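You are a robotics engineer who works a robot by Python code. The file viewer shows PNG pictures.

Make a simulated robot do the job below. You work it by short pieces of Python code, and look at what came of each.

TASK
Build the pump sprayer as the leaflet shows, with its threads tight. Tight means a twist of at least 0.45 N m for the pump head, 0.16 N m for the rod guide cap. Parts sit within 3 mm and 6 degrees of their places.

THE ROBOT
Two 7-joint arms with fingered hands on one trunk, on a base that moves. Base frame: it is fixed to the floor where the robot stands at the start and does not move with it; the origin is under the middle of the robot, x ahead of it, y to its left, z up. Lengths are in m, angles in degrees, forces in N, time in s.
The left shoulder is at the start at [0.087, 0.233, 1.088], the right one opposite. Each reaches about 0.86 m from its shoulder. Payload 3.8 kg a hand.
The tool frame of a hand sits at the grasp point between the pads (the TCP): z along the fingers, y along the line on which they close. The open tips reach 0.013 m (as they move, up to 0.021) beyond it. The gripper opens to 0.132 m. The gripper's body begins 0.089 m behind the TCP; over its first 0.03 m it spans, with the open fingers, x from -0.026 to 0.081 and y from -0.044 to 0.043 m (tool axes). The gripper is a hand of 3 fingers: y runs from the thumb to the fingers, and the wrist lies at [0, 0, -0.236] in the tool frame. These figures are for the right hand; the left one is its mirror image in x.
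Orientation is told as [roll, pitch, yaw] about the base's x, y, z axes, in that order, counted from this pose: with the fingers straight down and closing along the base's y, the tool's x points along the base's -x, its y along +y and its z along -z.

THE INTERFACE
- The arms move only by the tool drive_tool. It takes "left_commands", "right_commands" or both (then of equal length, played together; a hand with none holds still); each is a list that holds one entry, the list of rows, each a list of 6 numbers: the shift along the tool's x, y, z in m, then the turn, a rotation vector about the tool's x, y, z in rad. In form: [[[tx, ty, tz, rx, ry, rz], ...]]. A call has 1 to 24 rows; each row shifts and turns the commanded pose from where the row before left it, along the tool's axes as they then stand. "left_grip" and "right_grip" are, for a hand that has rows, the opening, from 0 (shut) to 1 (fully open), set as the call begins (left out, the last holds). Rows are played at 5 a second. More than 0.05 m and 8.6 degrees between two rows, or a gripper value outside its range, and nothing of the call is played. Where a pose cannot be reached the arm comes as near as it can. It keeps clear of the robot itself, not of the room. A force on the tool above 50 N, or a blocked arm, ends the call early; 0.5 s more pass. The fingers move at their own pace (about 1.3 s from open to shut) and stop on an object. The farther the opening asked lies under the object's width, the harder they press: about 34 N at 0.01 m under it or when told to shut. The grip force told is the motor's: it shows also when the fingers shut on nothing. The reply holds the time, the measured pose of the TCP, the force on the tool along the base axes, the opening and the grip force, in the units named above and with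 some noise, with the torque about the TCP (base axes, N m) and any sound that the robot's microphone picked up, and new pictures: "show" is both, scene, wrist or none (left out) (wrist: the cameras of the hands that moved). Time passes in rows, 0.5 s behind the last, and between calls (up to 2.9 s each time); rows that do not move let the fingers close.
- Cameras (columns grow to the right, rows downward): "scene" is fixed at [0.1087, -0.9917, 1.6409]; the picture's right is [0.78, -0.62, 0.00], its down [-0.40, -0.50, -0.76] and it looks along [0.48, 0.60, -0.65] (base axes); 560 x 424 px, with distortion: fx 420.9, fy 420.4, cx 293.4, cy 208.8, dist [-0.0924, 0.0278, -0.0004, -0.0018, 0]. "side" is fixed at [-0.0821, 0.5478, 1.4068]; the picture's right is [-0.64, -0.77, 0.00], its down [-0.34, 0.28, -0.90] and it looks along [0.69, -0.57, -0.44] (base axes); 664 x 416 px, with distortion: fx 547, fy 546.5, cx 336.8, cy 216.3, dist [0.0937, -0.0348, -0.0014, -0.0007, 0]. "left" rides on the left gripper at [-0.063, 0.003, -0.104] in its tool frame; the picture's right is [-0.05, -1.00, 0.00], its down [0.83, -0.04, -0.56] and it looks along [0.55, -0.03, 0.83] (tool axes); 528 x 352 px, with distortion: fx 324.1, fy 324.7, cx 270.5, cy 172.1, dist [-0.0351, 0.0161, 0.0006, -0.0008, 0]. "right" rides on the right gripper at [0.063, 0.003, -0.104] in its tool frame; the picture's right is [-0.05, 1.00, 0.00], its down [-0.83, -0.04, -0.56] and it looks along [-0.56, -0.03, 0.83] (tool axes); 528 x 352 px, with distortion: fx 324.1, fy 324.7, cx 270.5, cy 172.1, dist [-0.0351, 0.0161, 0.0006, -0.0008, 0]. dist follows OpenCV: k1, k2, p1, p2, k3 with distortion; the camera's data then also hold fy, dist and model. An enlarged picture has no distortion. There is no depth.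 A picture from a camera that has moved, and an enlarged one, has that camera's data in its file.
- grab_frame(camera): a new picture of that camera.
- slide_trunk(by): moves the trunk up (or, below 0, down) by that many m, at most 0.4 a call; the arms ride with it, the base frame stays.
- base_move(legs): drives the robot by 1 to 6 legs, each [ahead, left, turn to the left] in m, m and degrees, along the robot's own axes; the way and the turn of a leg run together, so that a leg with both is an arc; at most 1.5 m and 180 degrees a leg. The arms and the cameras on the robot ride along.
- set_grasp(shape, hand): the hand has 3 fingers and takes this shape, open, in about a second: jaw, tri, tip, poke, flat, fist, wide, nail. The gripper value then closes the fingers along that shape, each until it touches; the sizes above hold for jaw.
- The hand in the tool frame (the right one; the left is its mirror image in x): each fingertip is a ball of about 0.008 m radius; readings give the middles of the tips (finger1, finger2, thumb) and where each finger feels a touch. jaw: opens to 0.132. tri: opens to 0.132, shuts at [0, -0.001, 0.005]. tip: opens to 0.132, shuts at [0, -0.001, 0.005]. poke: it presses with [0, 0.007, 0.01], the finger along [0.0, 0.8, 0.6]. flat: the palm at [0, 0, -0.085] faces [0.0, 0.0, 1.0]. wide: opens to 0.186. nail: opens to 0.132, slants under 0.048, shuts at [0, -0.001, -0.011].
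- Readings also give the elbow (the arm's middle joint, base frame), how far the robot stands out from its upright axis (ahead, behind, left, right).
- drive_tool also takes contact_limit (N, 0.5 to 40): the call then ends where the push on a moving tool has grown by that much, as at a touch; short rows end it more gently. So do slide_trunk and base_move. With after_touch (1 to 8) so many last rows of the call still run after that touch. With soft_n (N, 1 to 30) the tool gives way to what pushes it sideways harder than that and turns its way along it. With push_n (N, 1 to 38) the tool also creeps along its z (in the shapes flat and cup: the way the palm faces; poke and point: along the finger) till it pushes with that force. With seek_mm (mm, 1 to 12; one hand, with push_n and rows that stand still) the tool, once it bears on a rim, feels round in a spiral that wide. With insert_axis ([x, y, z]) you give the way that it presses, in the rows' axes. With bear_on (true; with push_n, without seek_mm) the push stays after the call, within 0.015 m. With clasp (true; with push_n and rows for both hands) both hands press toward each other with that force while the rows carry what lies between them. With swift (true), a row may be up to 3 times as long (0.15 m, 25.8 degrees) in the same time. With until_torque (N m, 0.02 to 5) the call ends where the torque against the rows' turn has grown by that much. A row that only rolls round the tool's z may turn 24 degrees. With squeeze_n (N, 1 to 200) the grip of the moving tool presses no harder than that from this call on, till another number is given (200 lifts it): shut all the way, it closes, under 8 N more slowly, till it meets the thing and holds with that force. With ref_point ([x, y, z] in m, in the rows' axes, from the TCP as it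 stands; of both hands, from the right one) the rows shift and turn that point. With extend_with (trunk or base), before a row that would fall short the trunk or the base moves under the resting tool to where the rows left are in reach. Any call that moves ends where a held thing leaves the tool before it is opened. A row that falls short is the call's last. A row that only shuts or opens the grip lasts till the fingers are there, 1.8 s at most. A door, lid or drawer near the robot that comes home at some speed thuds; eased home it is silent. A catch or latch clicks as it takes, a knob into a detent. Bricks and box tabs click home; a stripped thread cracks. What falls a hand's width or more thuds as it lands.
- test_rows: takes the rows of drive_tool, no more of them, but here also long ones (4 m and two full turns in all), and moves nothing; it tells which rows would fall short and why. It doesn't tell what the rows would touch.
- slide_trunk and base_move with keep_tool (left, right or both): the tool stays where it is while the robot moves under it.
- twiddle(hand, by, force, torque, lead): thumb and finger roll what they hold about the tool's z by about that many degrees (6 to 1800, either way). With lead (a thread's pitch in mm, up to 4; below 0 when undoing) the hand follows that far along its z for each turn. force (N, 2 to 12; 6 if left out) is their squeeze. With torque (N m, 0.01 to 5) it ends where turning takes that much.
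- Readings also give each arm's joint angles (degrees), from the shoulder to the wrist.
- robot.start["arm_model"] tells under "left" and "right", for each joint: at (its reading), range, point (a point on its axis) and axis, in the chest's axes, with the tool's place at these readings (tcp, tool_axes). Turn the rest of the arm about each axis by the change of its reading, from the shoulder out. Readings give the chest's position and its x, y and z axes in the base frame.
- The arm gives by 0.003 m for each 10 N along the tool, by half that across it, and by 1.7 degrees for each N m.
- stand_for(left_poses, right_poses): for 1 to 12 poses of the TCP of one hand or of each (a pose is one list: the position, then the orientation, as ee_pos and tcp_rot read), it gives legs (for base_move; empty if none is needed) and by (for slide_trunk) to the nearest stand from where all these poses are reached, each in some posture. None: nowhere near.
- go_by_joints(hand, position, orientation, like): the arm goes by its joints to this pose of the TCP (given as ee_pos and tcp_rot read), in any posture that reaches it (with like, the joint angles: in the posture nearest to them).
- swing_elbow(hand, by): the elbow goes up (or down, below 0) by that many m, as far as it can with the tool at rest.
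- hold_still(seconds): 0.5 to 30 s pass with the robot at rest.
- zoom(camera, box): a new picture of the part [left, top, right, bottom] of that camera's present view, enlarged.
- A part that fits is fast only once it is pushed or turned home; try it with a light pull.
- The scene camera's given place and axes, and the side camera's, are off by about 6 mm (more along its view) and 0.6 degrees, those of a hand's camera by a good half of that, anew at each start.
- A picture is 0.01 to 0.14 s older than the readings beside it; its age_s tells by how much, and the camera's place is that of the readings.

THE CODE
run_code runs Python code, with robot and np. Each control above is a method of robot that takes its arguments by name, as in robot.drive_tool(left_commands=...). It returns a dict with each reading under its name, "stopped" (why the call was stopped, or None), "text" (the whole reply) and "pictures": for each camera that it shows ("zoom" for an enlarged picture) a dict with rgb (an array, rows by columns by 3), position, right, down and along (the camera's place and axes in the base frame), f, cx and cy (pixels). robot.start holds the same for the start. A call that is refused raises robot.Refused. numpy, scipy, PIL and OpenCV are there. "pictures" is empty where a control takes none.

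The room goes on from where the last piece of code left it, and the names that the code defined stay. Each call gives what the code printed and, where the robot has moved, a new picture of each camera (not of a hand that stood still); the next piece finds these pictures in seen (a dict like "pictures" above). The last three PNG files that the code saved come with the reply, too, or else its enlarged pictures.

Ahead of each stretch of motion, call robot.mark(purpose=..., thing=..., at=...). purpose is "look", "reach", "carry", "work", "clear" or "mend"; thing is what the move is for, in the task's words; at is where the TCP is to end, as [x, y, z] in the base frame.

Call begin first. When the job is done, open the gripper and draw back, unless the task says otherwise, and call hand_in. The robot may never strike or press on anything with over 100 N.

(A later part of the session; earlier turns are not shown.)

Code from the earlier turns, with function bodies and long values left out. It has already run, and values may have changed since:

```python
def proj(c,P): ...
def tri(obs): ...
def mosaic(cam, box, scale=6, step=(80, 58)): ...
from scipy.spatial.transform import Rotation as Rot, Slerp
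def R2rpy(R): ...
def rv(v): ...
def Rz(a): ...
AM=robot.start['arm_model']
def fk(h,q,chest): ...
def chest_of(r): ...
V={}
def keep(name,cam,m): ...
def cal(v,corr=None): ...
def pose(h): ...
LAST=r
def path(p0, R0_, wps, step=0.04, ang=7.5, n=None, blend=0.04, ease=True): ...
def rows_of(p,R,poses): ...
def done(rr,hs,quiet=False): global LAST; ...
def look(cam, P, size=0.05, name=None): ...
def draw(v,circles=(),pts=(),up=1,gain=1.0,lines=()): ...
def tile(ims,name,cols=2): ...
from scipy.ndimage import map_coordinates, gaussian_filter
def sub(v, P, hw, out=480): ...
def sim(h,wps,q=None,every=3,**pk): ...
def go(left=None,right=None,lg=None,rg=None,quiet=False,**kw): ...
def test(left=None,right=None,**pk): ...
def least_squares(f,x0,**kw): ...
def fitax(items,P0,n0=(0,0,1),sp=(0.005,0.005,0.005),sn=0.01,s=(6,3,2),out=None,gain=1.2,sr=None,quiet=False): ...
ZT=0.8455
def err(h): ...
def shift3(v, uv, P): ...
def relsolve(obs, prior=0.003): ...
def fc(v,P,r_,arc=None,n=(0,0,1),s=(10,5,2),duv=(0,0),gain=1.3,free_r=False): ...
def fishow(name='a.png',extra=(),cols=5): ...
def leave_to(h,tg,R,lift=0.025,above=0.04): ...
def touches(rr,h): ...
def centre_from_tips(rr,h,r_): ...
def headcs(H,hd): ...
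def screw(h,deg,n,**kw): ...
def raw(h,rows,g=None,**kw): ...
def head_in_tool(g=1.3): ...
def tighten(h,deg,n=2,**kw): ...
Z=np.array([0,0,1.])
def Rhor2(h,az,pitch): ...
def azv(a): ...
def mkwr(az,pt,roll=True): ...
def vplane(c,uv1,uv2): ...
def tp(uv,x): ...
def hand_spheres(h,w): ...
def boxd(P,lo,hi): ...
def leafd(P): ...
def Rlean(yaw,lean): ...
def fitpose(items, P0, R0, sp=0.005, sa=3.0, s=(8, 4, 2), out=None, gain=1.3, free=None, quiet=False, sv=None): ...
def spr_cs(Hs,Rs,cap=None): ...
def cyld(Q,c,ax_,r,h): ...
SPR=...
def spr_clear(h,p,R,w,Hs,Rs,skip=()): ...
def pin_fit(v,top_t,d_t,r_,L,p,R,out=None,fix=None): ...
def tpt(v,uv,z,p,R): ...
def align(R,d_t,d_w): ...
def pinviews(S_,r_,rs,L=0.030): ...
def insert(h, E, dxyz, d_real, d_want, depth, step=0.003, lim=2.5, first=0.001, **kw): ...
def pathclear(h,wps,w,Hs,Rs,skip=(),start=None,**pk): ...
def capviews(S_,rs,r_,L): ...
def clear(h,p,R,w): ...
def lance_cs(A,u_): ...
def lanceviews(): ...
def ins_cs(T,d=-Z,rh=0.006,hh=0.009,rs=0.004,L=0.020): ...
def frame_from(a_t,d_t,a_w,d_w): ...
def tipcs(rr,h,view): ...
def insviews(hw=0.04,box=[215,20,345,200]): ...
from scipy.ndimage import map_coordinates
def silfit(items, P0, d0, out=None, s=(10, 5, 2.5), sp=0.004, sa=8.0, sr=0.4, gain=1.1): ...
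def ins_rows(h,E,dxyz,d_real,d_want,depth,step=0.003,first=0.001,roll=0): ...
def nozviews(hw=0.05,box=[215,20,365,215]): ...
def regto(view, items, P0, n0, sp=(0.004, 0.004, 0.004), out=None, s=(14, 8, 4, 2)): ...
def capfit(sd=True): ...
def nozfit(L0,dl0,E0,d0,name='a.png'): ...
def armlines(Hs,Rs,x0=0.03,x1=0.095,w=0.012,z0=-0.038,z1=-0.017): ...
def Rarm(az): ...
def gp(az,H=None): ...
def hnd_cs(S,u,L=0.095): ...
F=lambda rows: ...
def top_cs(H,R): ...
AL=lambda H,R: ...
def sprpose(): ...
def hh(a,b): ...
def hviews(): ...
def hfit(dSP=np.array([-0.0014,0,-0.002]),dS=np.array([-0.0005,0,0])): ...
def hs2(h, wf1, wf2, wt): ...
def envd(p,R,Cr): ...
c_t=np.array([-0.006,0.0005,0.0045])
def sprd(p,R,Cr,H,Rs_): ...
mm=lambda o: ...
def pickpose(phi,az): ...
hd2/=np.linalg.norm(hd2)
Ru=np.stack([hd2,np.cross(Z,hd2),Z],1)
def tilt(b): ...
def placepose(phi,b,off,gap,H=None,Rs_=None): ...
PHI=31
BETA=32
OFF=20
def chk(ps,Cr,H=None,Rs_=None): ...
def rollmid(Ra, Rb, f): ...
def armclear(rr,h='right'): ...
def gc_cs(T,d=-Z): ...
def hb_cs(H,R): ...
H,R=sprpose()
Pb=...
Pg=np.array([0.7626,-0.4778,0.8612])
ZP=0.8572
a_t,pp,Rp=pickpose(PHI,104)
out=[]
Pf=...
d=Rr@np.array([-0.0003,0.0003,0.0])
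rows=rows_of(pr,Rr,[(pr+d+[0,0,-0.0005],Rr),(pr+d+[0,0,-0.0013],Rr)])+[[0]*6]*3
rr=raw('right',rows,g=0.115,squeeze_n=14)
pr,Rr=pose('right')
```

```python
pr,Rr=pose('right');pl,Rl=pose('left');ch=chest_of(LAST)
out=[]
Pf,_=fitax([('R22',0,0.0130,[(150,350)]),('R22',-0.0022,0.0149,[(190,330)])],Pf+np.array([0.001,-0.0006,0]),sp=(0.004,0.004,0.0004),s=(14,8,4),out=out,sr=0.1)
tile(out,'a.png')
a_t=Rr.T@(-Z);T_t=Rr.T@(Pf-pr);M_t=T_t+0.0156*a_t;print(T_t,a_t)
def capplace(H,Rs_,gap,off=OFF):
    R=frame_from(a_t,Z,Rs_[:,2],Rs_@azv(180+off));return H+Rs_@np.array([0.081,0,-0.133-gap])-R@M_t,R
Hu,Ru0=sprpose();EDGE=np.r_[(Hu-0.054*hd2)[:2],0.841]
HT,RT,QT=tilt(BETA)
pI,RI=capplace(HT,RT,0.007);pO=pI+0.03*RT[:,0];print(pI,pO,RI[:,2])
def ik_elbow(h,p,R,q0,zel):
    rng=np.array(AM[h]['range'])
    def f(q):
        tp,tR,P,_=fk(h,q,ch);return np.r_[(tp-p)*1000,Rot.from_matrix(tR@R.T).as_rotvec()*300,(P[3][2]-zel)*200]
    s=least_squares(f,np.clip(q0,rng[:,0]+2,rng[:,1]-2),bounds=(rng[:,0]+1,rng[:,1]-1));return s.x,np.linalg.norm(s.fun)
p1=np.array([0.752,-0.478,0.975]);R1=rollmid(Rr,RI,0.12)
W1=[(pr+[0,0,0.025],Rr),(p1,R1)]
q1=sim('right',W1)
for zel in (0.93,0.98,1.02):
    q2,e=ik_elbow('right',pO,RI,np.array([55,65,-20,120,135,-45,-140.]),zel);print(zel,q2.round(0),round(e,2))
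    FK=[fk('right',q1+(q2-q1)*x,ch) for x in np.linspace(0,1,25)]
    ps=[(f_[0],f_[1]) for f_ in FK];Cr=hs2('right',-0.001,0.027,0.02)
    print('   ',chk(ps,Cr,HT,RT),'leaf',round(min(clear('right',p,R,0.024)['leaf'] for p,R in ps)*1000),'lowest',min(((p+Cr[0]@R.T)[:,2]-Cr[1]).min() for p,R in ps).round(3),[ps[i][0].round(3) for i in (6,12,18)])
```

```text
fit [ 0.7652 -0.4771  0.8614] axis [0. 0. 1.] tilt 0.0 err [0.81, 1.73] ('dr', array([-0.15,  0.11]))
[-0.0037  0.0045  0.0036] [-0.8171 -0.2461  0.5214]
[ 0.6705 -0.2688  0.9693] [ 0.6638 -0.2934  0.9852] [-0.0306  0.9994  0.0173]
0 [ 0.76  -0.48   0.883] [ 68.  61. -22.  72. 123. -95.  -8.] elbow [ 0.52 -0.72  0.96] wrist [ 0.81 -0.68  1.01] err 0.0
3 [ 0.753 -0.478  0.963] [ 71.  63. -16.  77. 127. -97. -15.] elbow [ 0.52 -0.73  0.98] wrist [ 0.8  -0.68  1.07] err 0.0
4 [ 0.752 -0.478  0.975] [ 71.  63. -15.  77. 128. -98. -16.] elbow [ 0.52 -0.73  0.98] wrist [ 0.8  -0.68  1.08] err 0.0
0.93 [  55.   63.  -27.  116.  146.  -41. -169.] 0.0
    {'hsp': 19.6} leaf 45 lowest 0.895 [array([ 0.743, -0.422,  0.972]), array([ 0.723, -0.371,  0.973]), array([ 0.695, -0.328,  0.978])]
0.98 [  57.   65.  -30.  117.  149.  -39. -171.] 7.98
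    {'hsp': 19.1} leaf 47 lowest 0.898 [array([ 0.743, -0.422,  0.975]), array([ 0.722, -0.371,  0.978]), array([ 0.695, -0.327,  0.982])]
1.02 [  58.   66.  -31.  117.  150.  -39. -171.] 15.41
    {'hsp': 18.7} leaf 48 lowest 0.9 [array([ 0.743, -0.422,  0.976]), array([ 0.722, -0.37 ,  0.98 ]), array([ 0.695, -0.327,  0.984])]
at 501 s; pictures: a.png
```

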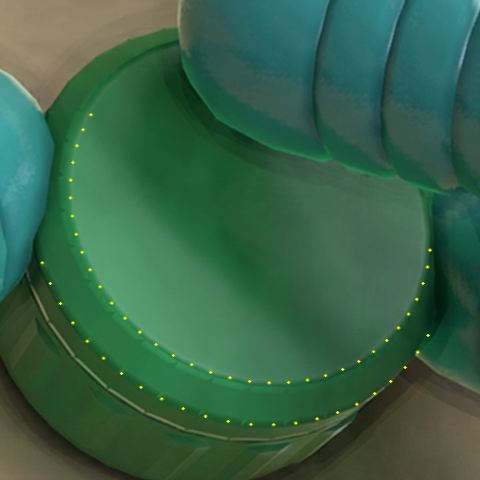

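```python
def tilt2(b,az):
    E=np.r_[(Hu+0.054*azv(az))[:2],0.841];Q=rv(np.radians(b)*np.cross(Z,azv(az)));return E+Q@(Hu-E),Q@Ru,Q,E
def fclear(q):
    P=fk('right',q,ch)[2];Q=np.linspace(P[3],P[5],15);r=np.linspace(0.055,0.045,15)
    return (boxd(Q,[0.55,-0.86,0.5],[0.95,0.5,0.856])-r).min()
for az in (75,62,50):
    H_,R_,Q_,E_=tilt2(BETA,az);p_,Rr_=capplace(H_,R_,0.007)
    for zel in (0.86,0.89,0.92):
        q,e=ik_elbow('right',p_,Rr_,np.array([55,50,-20,118,135,-45,-150.]),zel)
        q3,e3=ik_elbow('right',p_+0.03*R_[:,0],Rr_,q,zel)
        print(az,zel,q.round(0),round(e,1),'fore %.0f'%(fclear(q)*1000),fk('right',q,ch)[2][3].round(2),'z',Rr_[:,2].round(2),q3[6].round(0),chk([(p_,Rr_),(p_+0.03*R_[:,0],Rr_)],Cr))
```

```text
75 0.86 [  51.   47.  -18.  114.  124.  -49. -155.] 0.0 fore -12 [ 0.47 -0.69  0.86] z [-0.03  1.    0.02] -152.0 {}
75 0.89 [  54.   53.  -25.  114.  133.  -43. -162.] 0.0 fore 6 [ 0.48 -0.71  0.89] z [-0.03  1.    0.02] -159.0 {}
75 0.92 [  58.   59.  -32.  114.  143.  -39. -170.] 0.0 fore 25 [ 0.48 -0.73  0.92] z [-0.03  1.    0.02] -166.0 {}
62 0.86 [  51.   47.  -19.  112.  128.  -46. -153.] 0.0 fore -13 [ 0.46 -0.69  0.86] z [0.01 1.   0.06] -151.0 {}
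62 0.89 [  54.   54.  -26.  113.  138.  -41. -161.] 0.0 fore 3 [ 0.47 -0.72  0.89] z [0.01 1.   0.06] -158.0 {}
62 0.92 [  58.   60.  -33.  113.  149.  -37. -170.] 0.0 fore 22 [ 0.48 -0.73  0.92] z [0.01 1.   0.06] -166.0 {}
50 0.86 [  49.   48.  -20.  111.  135.  -43. -156.] 0.0 fore -18 [ 0.46 -0.7   0.86] z [0.05 0.99 0.12] -152.0 {'tray': 18.1}
50 0.89 [  52.   55.  -28.  111.  146.  -38. -165.] 0.0 fore -1 [ 0.47 -0.72  0.89] z [0.05 0.99 0.12] -161.0 {'tray': 18.1}
50 0.92 [  55.   59.  -32.  112.  154.  -36. -171.] 2.1 fore 12 [ 0.47 -0.73  0.91] z [0.05 0.99 0.12] -170.0 {'tray': 18.1}
at 501 s; pictures: none, as the robot has not moved
```

```python
def tilt3(b,yaw,daz=0):
    Qy=Rz(yaw);az=75+yaw+daz;E=np.r_[(Hu+0.054*azv(az))[:2],0.841];Q=rv(np.radians(b)*np.cross(Z,azv(az)))
    return E+Q@(Hu-E),Q@Qy@Ru,Q@Qy,E
def ik_j7(p,R,j7,q0):
    rng=np.array(AM['right']['range'])
    def f(q):
        tp,tR,P,_=fk('right',q,ch);return np.r_[(tp-p)*1000,Rot.from_matrix(tR@R.T).as_rotvec()*300,(q[6]-j7)]
    s=least_squares(f,q0,bounds=(rng[:,0]+1,rng[:,1]-1));return s.x,np.linalg.norm(s.fun)
for b in (32,40,46):
    for yaw in (0,15,30):
        for off in (15,28):
            for daz in (0,25):
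                H_,R_,Q_,E_=tilt3(b,yaw,daz);p_,Rr_=capplace(H_,R_,0.007,off)
                q,e=ik_j7(p_,Rr_,-160,np.array([55,50,-20,118,135,-45,-150.]))
                print(b,yaw,off,daz,q.round(0),round(e,1),'fore %.0f'%(fclear(q)*1000),fk('right',q,ch)[2][3].round(2),'z',Rr_[:,2].round(2))
```

```text
32 0 15 0 [  53.   55.  -24.  118.  129.  -38. -160.] 0.0 fore 12 [ 0.47 -0.72  0.89] z [0.04 1.   0.  ]
32 0 15 25 [  46.   36.   -8.  119.  110.  -59. -160.] 0.0 fore -21 [ 0.44 -0.65  0.81] z [-0.02  1.   -0.  ]
32 0 28 0 [  56.   48.  -23.  107.  135.  -54. -160.] 0.0 fore -13 [ 0.49 -0.69  0.87] z [-0.15  0.99  0.04]
32 0 28 25 [  52.   35.   -9.  110.  119.  -70. -160.] 0.0 fore -36 [ 0.47 -0.64  0.83] z [-0.21  0.98 -0.01]
32 15 15 0 [  57.   39.  -15.  102.  126.  -67. -160.] 0.0 fore -31 [ 0.5  -0.65  0.85] z [-0.22  0.98  0.  ]
32 15 15 25 [  55.   11.   11.  104.  104.  -98. -160.] 0.0 fore -51 [ 0.48 -0.52  0.79] z [-0.28  0.96 -0.  ]
32 15 28 0 [  64.   37.  -18.   91.  133.  -79. -160.] 0.0 fore -38 [ 0.53 -0.63  0.86] z [-0.4   0.92  0.04]
32 15 28 25 [  61.   20.    1.   93.  116.  -98. -160.] 0.0 fore -53 [ 0.51 -0.55  0.82] z [-0.46  0.89 -0.01]
32 30 15 0 [  66.   25.   -6.   85.  121.  -94. -160.] 0.0 fore -54 [ 0.54 -0.57  0.85] z [-0.46  0.89  0.  ]
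32 30 15 25 [  65.    8.   14.   88.  107. -114. -164.] 4.0 fore -54 [ 0.52 -0.49  0.82] z [-0.52  0.85 -0.  ]
32 30 28 0 [  73.   25.  -12.   72.  129. -102. -160.] 0.0 fore -37 [ 0.56 -0.55  0.87] z [-0.62  0.78  0.04]
32 30 28 25 [  71.   16.    1.   76.  118. -114. -164.] 4.7 fore -55 [ 0.55 -0.52  0.85] z [-0.67  0.74 -0.01]
40 0 15 0 [  72.   68.  -46.  120.  140.  -26. -160.] 0.0 fore 85 [ 0.51 -0.74  0.99] z [ 0.04  0.99 -0.13]
40 0 15 25 [  60.   59.  -28.  123.  120.  -39. -160.] 0.0 fore 34 [ 0.49 -0.73  0.92] z [-0.02  0.99 -0.14]
40 0 28 0 [  71.   60.  -40.  109.  145.  -44. -160.] 0.0 fore 50 [ 0.52 -0.71  0.96] z [-0.15  0.99 -0.09]
40 0 28 25 [  63.   52.  -26.  113.  127.  -55. -160.] 0.0 fore 9 [ 0.51 -0.69  0.91] z [-0.21  0.97 -0.15]
40 15 15 0 [  69.   53.  -32.  105.  135.  -55. -160.] 0.0 fore 23 [ 0.53 -0.69  0.93] z [-0.22  0.97 -0.13]
40 15 15 25 [  58.   30.   -6.  108.  112.  -81. -160.] 0.0 fore -38 [ 0.5  -0.61  0.83] z [-0.28  0.95 -0.14]
40 15 28 0 [  74.   48.  -34.   93.  141.  -69. -160.] 0.0 fore 18 [ 0.55 -0.66  0.93] z [-0.4   0.91 -0.09]
40 15 28 25 [  65.   33.  -13.   98.  121.  -87. -160.] 0.0 fore -39 [ 0.54 -0.61  0.86] z [-0.46  0.88 -0.15]
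40 30 15 0 [  72.   37.  -22.   89.  129.  -83. -160.] 0.0 fore -13 [ 0.56 -0.61  0.9 ] z [-0.46  0.88 -0.13]
40 30 15 25 [  67.    9.   11.   93.  103. -114. -161.] 1.0 fore -53 [ 0.53 -0.49  0.83] z [-0.51  0.85 -0.14]
40 30 28 0 [  79.   34.  -27.   76.  136.  -93. -160.] 0.0 fore 7 [ 0.58 -0.59  0.92] z [-0.62  0.78 -0.09]
40 30 28 25 [  73.   16.    0.   82.  114. -114. -160.] 0.4 fore -48 [ 0.56 -0.51  0.86] z [-0.67  0.73 -0.15]
46 0 15 0 [  91.   73.  -64.  120.  147.  -22. -160.] 0.0 fore 139 [ 0.53 -0.73  1.06] z [ 0.04  0.97 -0.23]
46 0 15 25 [  78.   69.  -48.  125.  126.  -28. -160.] 0.0 fore 102 [ 0.52 -0.74  1.01] z [-0.02  0.97 -0.24]
46 0 28 0 [  85.   65.  -56.  109.  152.  -39. -160.] 0.0 fore 108 [ 0.55 -0.71  1.02] z [-0.15  0.97 -0.18]
46 0 28 25 [  76.   61.  -41.  115.  132.  -47. -160.] 0.0 fore 66 [ 0.54 -0.71  0.98] z [-0.21  0.95 -0.25]
46 15 15 0 [  82.   60.  -47.  106.  141.  -49. -160.] 0.0 fore 84 [ 0.55 -0.7   1.  ] z [-0.22  0.95 -0.23]
46 15 15 25 [  65.   43.  -19.  111.  117.  -69. -160.] 0.0 fore -16 [ 0.53 -0.66  0.89] z [-0.27  0.93 -0.24]
46 15 28 0 [  84.   54.  -47.   94.  147.  -63. -160.] 0.0 fore 72 [ 0.57 -0.67  0.98] z [-0.4   0.9  -0.18]
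46 15 28 25 [  72.   41.  -24.  101.  125.  -78. -160.] 0.0 fore -4 [ 0.55 -0.64  0.91] z [-0.45  0.86 -0.25]
46 30 15 0 [  80.   44.  -34.   91.  134.  -76. -160.] 0.0 fore 35 [ 0.58 -0.63  0.95] z [-0.46  0.86 -0.23]
46 30 15 25 [  68.   15.    3.   97.  105. -108. -160.] 0.0 fore -53 [ 0.54 -0.52  0.84] z [-0.5   0.83 -0.24]
46 30 28 0 [  85.   40.  -38.   78.  141.  -87. -160.] 0.0 fore 47 [ 0.6  -0.6   0.96] z [-0.62  0.77 -0.18]
46 30 28 25 [  75.   22.   -8.   86.  116. -108. -160.] 0.0 fore -30 [ 0.57 -0.54  0.88] z [-0.65  0.71 -0.25]
at 501 s; pictures: none, as the robot has not moved
```

```python
BETA=40;OFF=18
look('side',np.r_[Hu[:2],0.86],0.085,'sdF');look('scene',np.r_[Hu[:2],0.86],0.085,'scF')
cs=[(np.r_[Hu[:2],0.841],0.054,Z),(np.r_[Hu[:2],0.847],0.06,Z)]
tile([draw('sdF',cs,up=1.4,gain=1.5),draw('scF',cs,up=1.4,gain=1.5)],'a.png')
HT,RT,QT=tilt(BETA)
pI,RI=capplace(HT,RT,0.007,OFF);pO=pI+0.032*RT[:,0]-0.004*RT[:,2];print(pI,pO,RI[:,2])
q2,e=ik_j7(pO,RI,-152,np.array([65,60,-38,118,135,-35,-152.]));print(q2.round(0),e,fclear(q2),fk('right',q2,ch)[2][3])
FK=[fk('right',q1+(q2-q1)*x,ch) for x in np.linspace(0,1,25)];ps=[(f_[0],f_[1]) for f_ in FK]
print(chk(ps,Cr,HT,RT),'leaf',round(min(clear('right',p,R,0.024)['leaf'] for p,R in ps)*1000),'lowest',min(((p+Cr[0]@R.T)[:,2]-Cr[1]).min() for p,R in ps).round(3),[ps[i][0].round(3) for i in (6,12,18)],min(fclear(q1+(q2-q1)*x) for x in np.linspace(0,1,9)))
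print(chk(path(pO,RI,[(pI,RI),(pI+0.018*RT[:,2],RI)],n=20,blend=0.002),Cr,HT,RT))
WT=[(EDGE+tilt(b)[2]@(pl-EDGE),tilt(b)[2]@Rl) for b in np.linspace(0,BETA,9)[1:]]
sim('left',WT);t=test(left=WT,right=W1);print({k:round(v*1000) for k,v in clear('left',*WT[-1],0.022).items()})
print('nozzle',HT+RT@np.array([-0.149,0,-0.0255]),'knob',HT+RT@np.array([0,0,0.056]),leafd(np.array([HT+RT@np.array([-0.149,0,-0.0255]),HT+RT@np.array([-0.06,0,-0.11])])))
```

```text
[ 0.6754 -0.251   0.9792] [ 0.6683 -0.2772  0.9967] [-0.0033  0.9925 -0.1222]
[  63.   66.  -31.  119.  134.  -38. -152.] 8.761907570196878e-12 0.0654537363478967 [ 0.492  -0.7442  0.9623]
{} leaf 43 lowest 0.923 [array([ 0.75 , -0.421,  0.975]), array([ 0.735, -0.366,  0.979]), array([ 0.706, -0.317,  0.986])] 0.0654537363478967
{'bottle': 1.2, 'handle': 4.7, 'hsp': 2.8}
0 [ 0.659 -0.29   1.054] [ 136.   41.  -68.   91.  -66.  100. -111.] elbow [0.61 0.01 1.21] wrist [ 0.66 -0.28  1.29] err 0.0
3 [ 0.68  -0.214  1.076] [ 123.   61.  -58.   97.  -58.   92. -123.] elbow [0.58 0.12 1.17] wrist [ 0.7  -0.12  1.29] err 0.0
6 [ 0.697 -0.149  1.074] [ 110.   73.  -50.   95.  -48.   87. -138.] elbow [0.54 0.19 1.13] wrist [ 0.74 -0.    1.26] err 0.0
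7 rows; every row is in reach
left fingertips at the last pose, as now bent (base frame): [[0.711, -0.165, 1.078], [0.716, -0.148, 1.063], [0.679, -0.146, 1.071]]
right fingertips at the last pose, as now bent (base frame): [[0.75, -0.473, 0.985], [0.776, -0.467, 0.974], [0.74, -0.485, 0.962]]
{'wall': 114, 'win': 181, 'leaf': 117, 'th': 256, 'th2': 331, 'th3': 661}
nozzle [0.7388 0.0036 0.9338] knob [ 0.7225 -0.056   1.092 ] [0.0619 0.0866]
at 501 s; pictures: scene, side, a.png
```

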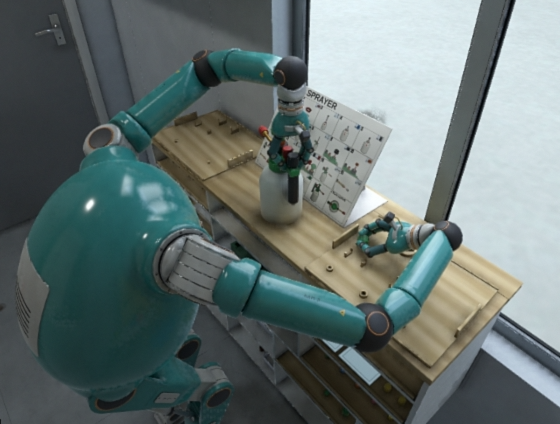

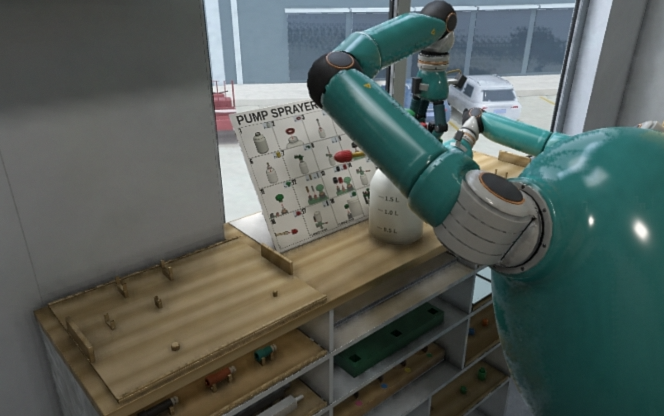

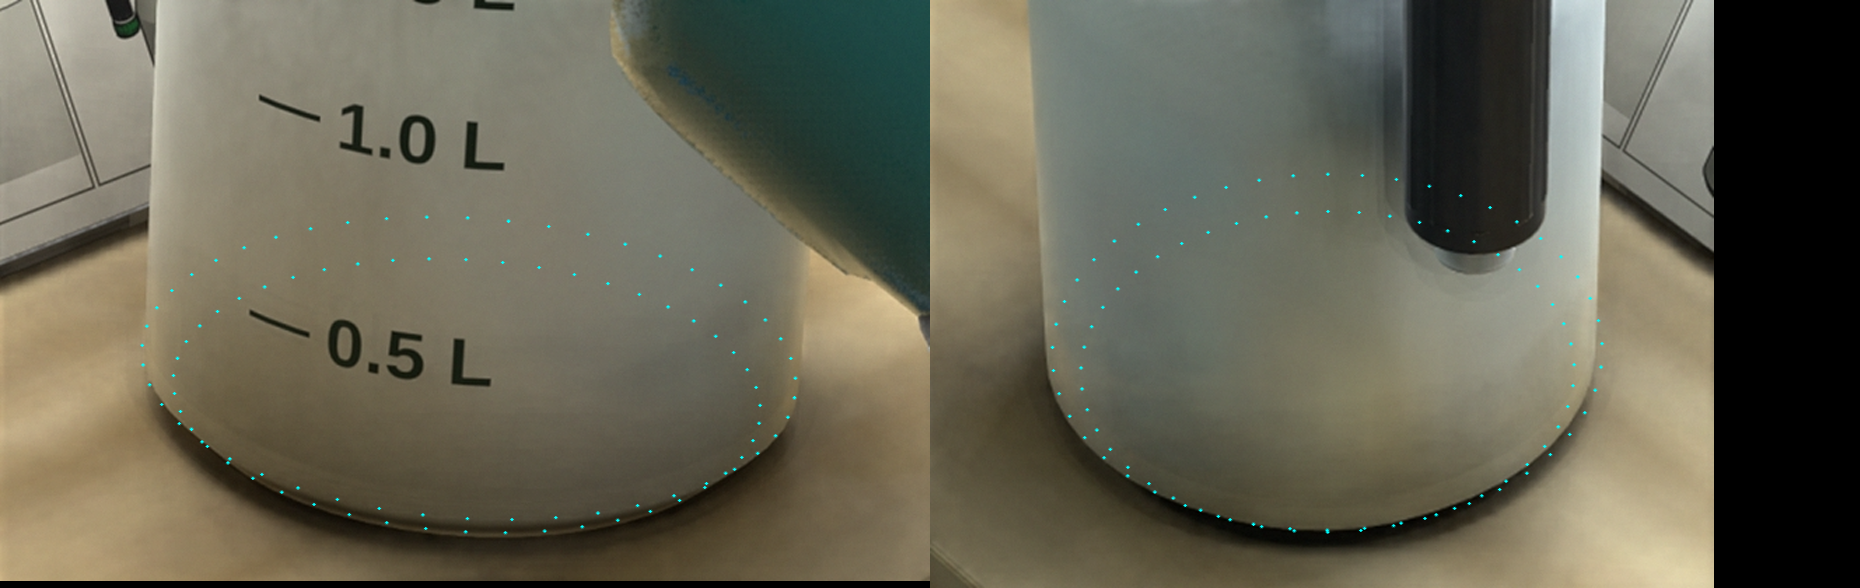

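```python
pl,Rl=pose('left');pr,Rr=pose('right')
EDGE=np.r_[(Hu-0.0565*hd2)[:2],0.841];PL0=(pl.copy(),Rl.copy())
N=12;w=np.ones(N);w[0]=0.4;w[1]=0.8;w[-2]=0.8;w[-1]=0.4;s=np.cumsum(w)/w.sum()
psL=[(EDGE+tilt(BETA*x)[2]@(pl-EDGE),tilt(BETA*x)[2]@Rl) for x in s]
psR=[(pr+np.array([0,0,0.004]),Rr)]+path(pr+np.array([0,0,0.004]),Rr,W1,n=9,blend=0.015)
rowsL=rows_of(pl,Rl,psL)+[[0.]*6]*2;rowsR=rows_of(pr,Rr,psR);rowsR+=[[0.]*6]*(len(rowsL)-len(rowsR))
robot.mark(purpose='carry',thing='green end cap (right), while the left tips the sprayer back',at=list(pO))
rr=done(robot.drive_tool(left_commands=F(rowsL),right_commands=F(rowsR)),['left','right'])
armclear(rr)
H,R=sprpose();look('scene',H+R@np.array([0.03,0,-0.11]),0.19,'scD');look('side',H+R@np.array([0.0,0,-0.13]),0.22,'sdD')
def all_cs(H,R): return [(H+R@np.array([0.081,0,z_]),r_,R[:,2]) for z_,r_ in ((-0.0335,0.014),(-0.120,0.0139),(-0.132,0.0078))]+[(H+R@np.array([0,0,-0.22]),0.06,R[:,2])]+spr_cs(H,R)[:3]
keep('R23','right',mosaic('right',[200,80,380,240],4))
tile([draw('scD',all_cs(H,R),up=1.5,gain=1.4),draw('sdD',all_cs(H,R),up=1.4,gain=1.4),draw('R23',gc_cs(pose('right')[0]+pose('right')[1]@T_t,pose('right')[1]@a_t),gain=1.2)],'a.png')
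```

```text
t 504.1 stopped: None
  left p [ 0.6996 -0.1483  1.0754] rpy [  -0.2  -40.  -104.9] F [-0.1, 0.6, -5.0] M [-0.05, 0.0, -0.03] w 0.0216 gf 30.1 q [109.2, 72.4, -49.1, 94.8, -48.1, 88.0, -137.5]
   tips [[-0.0118, 0.0165, 0.0045], [0.012, 0.0166, 0.0049], [0.0009, -0.0187, 0.0034]]
  right p [ 0.7538 -0.4773  0.9731] rpy [ 49.3  44.9 -18.8] F [-0.3, 0.5, -1.1] M [-0.02, -0.03, 0.02] w 0.021 gf 13.7 q [71.2, 62.5, -14.0, 76.0, 127.2, -99.0, -16.2]
   tips [[0.0121, 0.0074, 0.0012], [-0.0122, 0.0211, 0.0052], [-0.0003, -0.0182, 0.0033]]
  | left_mean force: [-0.01, 0.57, -5.04]
  | left_touch: [[-0.0119, 0.0119, 0.0048], [0.0107, 0.011, 0.0056], [-0.0002, -0.0141, 0.0036]]
  | right_mean force: [-0.07, 0.55, -0.4]
  | right_touch: [-, [-0.0099, 0.0163, 0.0055], [-0.001, -0.011, 0.0039]]
  | left joints allow a turn about the tool's z of: [40.0, -340.0]
  | right joints allow a turn about the tool's z of: [210.0, -160.0]
elbow [ 0.5227 -0.7257  0.9792] wrist [ 0.799 -0.685  1.082] forearm to bench 67 mm
at 505 s; pictures: scene, right, left, side, a.png
```

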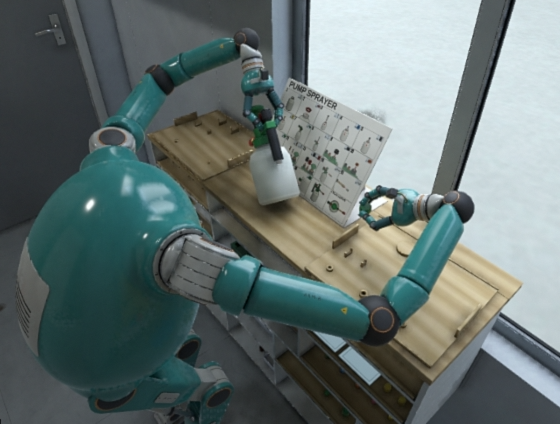

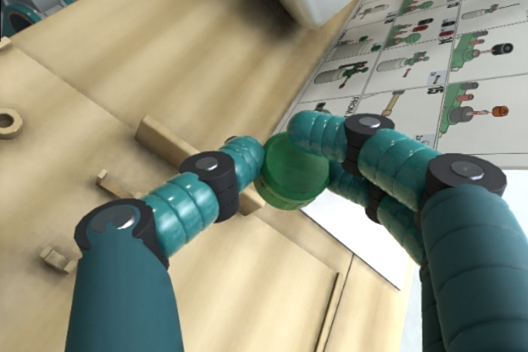

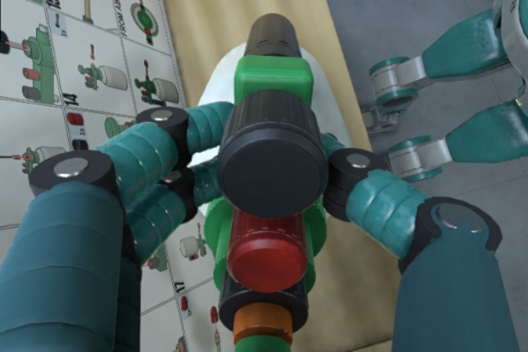

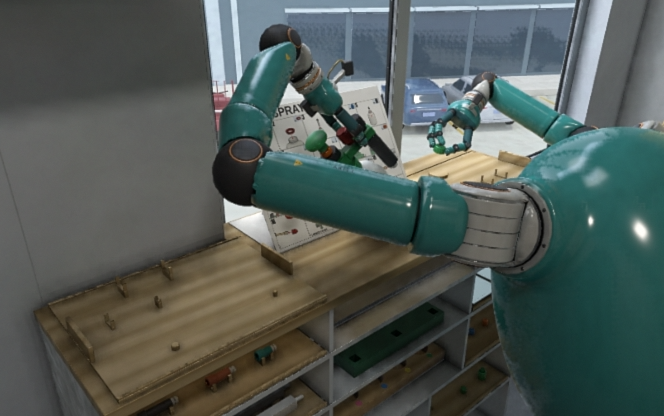

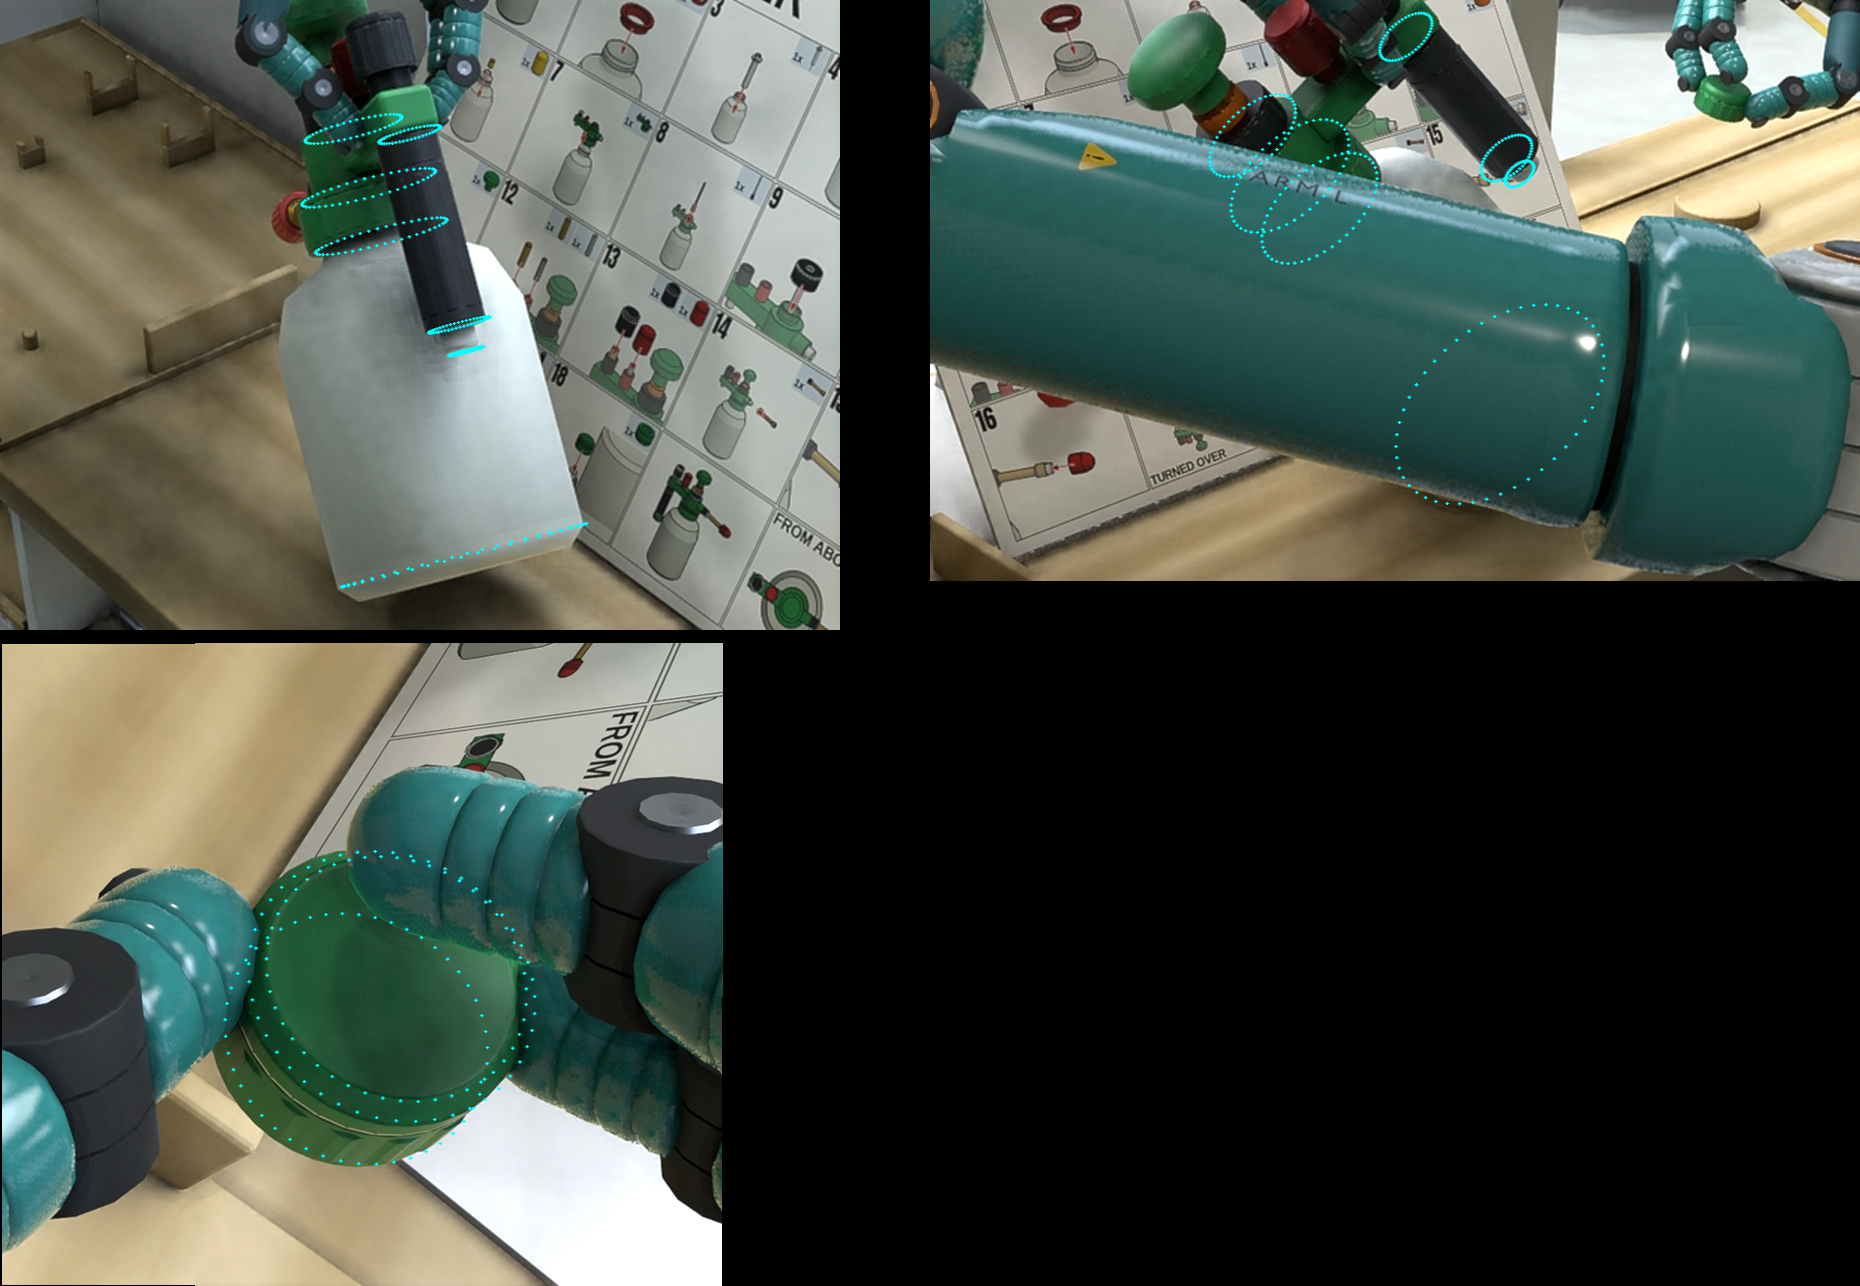

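```python
HT,RT=sprpose();T_t=T_t+np.array([0,-0.0008,0]);M_t=T_t+0.0156*a_t
pI,RI=capplace(HT,RT,0.007,OFF);pO=pI+0.030*RT[:,0]-0.004*RT[:,2]
ch=chest_of(LAST);q1=np.array(LAST['right_joint angles'])
q2,e=ik_j7(pO,RI,-152,q2);print(q2.round(0),e,fclear(q2))
FK=[fk('right',q1+(q2-q1)*x,ch) for x in np.linspace(0,1,25)];ps=[(f_[0],f_[1]) for f_ in FK]
o=chk(ps,Cr,HT,RT);lf=min(clear('right',p,R,0.024)['leaf'] for p,R in ps);print(o,lf)
if not o and lf>0.03:
    robot.mark(purpose='carry',thing='green end cap',at=list(pO))
    try:
        rr=done(robot.go_by_joints(hand='right',position=[float(x) for x in pO],orientation=[float(x) for x in R2rpy(RI)],like=[float(x) for x in q2]),['right'])
        armclear(rr)
    except robot.Refused as ex: print('refused',ex)
def gviews(hw=0.06):
    H,R=sprpose();pr,Rr=pose('right');M=pr+Rr@M_t;d=Rr@a_t;SP=H+R@np.array([0.081,0,-0.133])
    print('mouth',M,'off',(R.T@(M-SP)*1000).round(1),'dir',R.T@d)
    look('scene',SP,hw,'scA');look('side',SP,hw*1.2,'sdA');keep('RA','right',mosaic('right',[200,80,380,290],3.5));keep('LA','left',mosaic('left',[200,0,350,90],5))
    cs=gc_cs(M-0.0156*d,d)+[(M,0.008,d)]+all_cs(H,R)[1:3]
    tile([draw('scA',cs,up=1.5,gain=1.5),draw('sdA',cs,up=1.3,gain=1.5),draw('RA',cs,gain=1.5),draw('LA',cs,gain=1.4)],'a.png',2)
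gviews(0.075)
```

```text
[  64.   65.  -31.  118.  135.  -38. -152.] 2.457624703438401e-13 0.06454209347563879
{} 0.04053271255386315
t 508.5 stopped: None
  right p [ 0.6702 -0.274   0.9971] rpy [-35.2 -81.3 126. ] F [0.6, -0.1, -0.2] M [-0.01, -0.03, -0.01] w 0.0212 gf 13.3 q [66.3, 67.8, -34.7, 118.5, 139.0, -36.1, -155.7]
   tips [[0.0121, 0.0074, 0.0012], [-0.0122, 0.0211, 0.0052], [-0.0003, -0.0182, 0.0033]]
  | left_touch: [[-0.0123, 0.0123, 0.0048], [0.0107, 0.012, 0.0051], [0.001, -0.0141, 0.0041]]
  | right_touch: [-, [-0.01, 0.016, 0.0049], [-0.0012, -0.0123, 0.0049]]
elbow [ 0.4964 -0.7435  0.9759] wrist [ 0.672 -0.51   1.027] forearm to bench 72 mm
mouth [ 0.6687 -0.2603  1.0119] off [ 29.3  -0.7 -10.3] dir [-0.0018 -0.0002  1.    ]
at 508 s; pictures: scene, right, side, a.png
```

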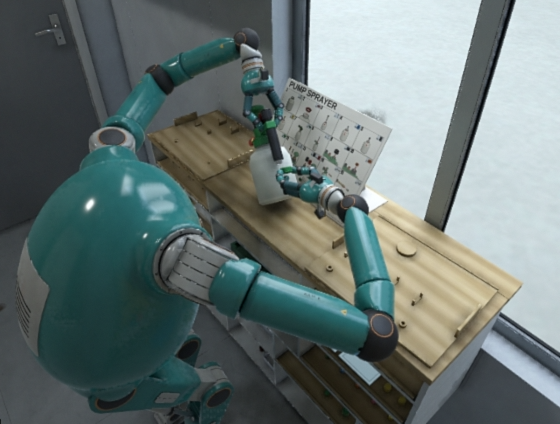

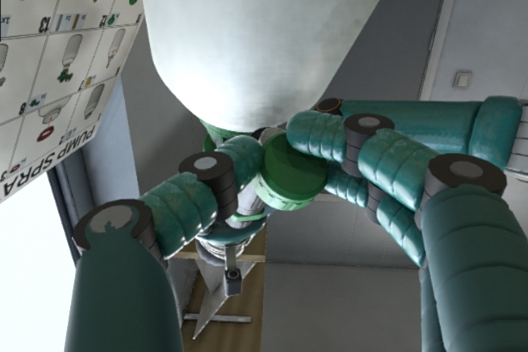

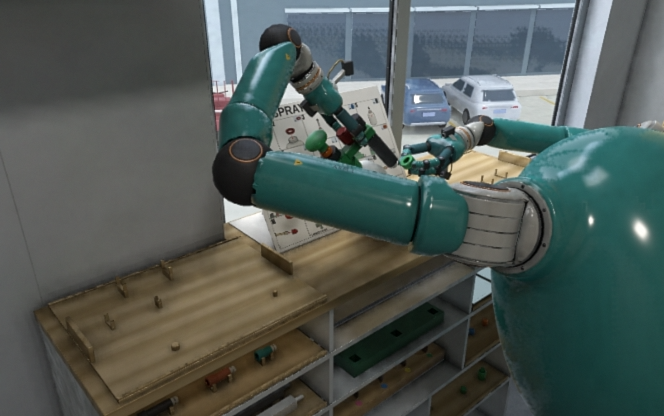

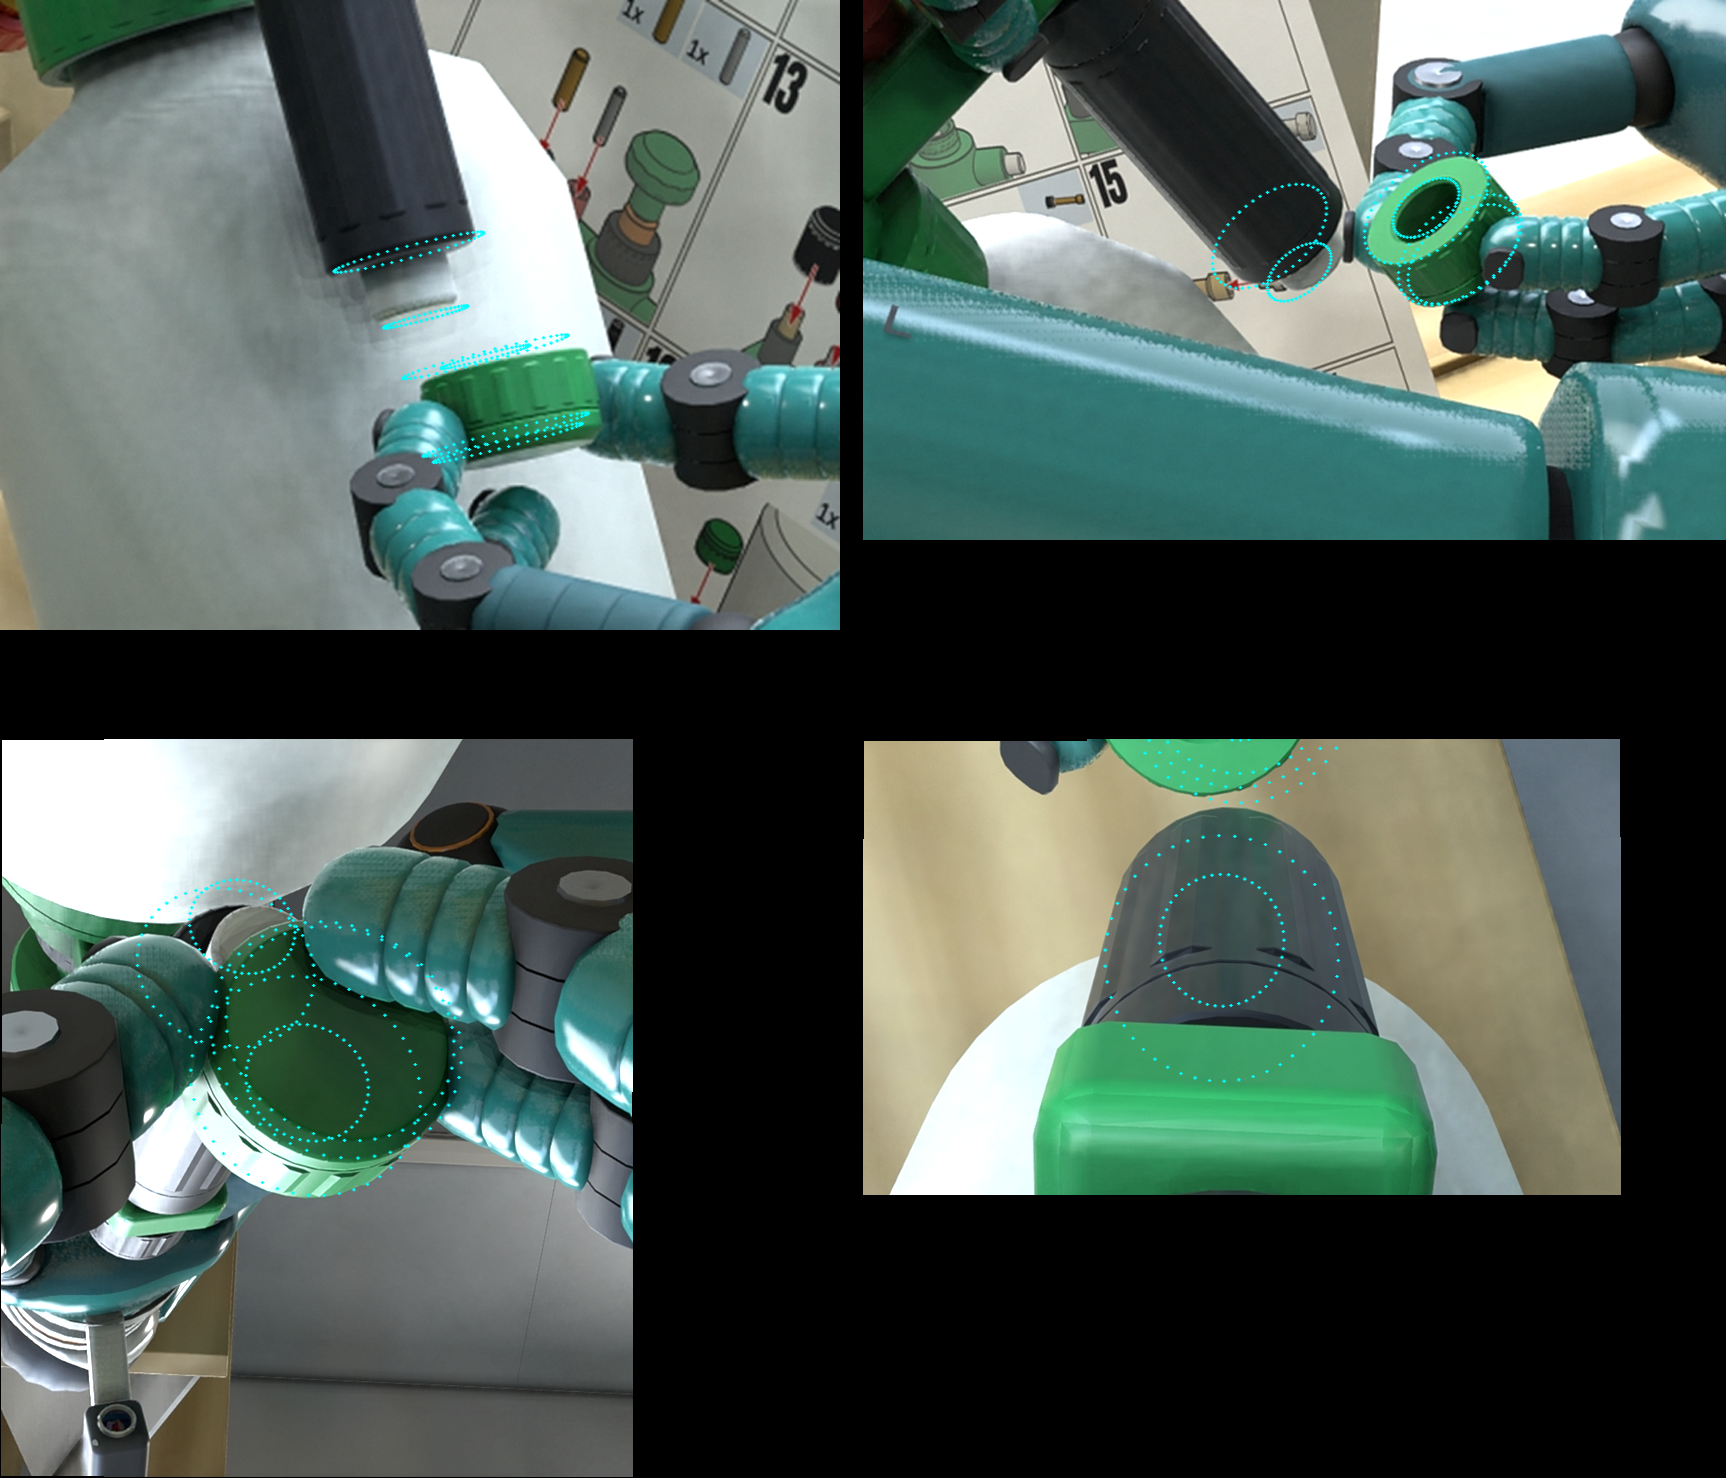

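```python
def gfit(SP0,u0_,M0,d0,sideM=True,sideH=True):
    out=[]
    it=[('scA',0.016,0.055,0.0139,(1,-1))]+([('sdA',0.018,0.055,0.0139,(1,-1))] if sideH else [])
    Pa,ua=silfit(it,SP0,u0_,out=out,sa=2,s=(14,8,4,2),gain=1.5,sr=0.2)
    # axial place from the dark body's end in the scene picture
    c=cal('scA');ts=np.arange(0.004,0.02,0.0001);U=proj(c,Pa+np.outer(ts,ua)+0.0*ua);g=gaussian_filter(V['scA']['rgb'].astype(float).sum(2),0.7)
    w=c['position']-Pa;w-=ua*(w@ua);w/=np.linalg.norm(w);U=proj(c,Pa+np.outer(ts,ua)+0.012*w)
    I=map_coordinates(g,[U[:,1],U[:,0]],order=1);tb=ts[np.argmin(np.gradient(I))];SP=Pa+(tb-0.011)*ua
    its=[('sdA',0,0.0146,[(20,250)]),('sdA',0,0.0085,None)] if sideM else []
    M1,d1=fitax(its+[('scA',0,0.0146,[(25,180)]),('scA',-0.0156,0.013,[(270,370)])],M0,d0,sp=(0.003,0.003,0.003),sn=4,s=(10,6,3,2),out=out,sr=0.2,gain=1.5)
    R=align(np.eye(3),RT[:,2],ua)@RT
    print('spigot',SP,R.T@RT[:,2],'| mouth off',(R.T@(M1-SP)*1000).round(1),'dir',R.T@d1)
    cs=gc_cs(M1-0.0156*d1,d1)+[(M1,0.0085,d1),(SP,0.007,ua),(SP+0.011*ua,0.012,ua)]
    tile(out+[draw(sub(v,(SP+M1)/2,0.035),cs,gain=1.5) for v in ('scA','sdA')],'b.png',3)
    return SP,ua,M1,d1,R
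H,R=sprpose();pr,Rr=pose('right');M=pr+Rr@M_t;d=Rr@a_t;SP=H+R@np.array([0.081,0,-0.133])
M0,e=tri([(cal('scA'),(505/1.5,365/1.5)),(cal('sdA'),((1427-864)/1.3,209/1.3))]);print(M0,e,M0-M)
SP0=SP+0.0025*R[:,0]+0.001*R[:,2]
SP1,ua,M1,d1,R1_=gfit(SP0,R[:,2]-0.02*R[:,0],M0,d)
```

```text
[ 0.6711 -0.263   1.0103] [0.0001 0.0001] [ 0.0023 -0.0027 -0.0016]
axis [ 0.6742 -0.2335  1.0037] [0.1716 0.6348 0.7534] dr [0.19] err [0.4, -0.4, -0.5, 0.5]
fit [ 0.671  -0.2631  1.0101] axis [0.2147 0.6281 0.7479] tilt 2.9 err [0.49, 0.5, 0.25, 0.25] ('dr', array([0.08, 0.11, 0.01, 0.01]))
spigot [ 0.6733 -0.2366  0.9999] [ 0.0188 -0.0005  0.9998] | mouth off [26.5  4.6 -9.5] dir [-0.0071  0.0433  0.999 ]
at 508 s; pictures: b.png
```

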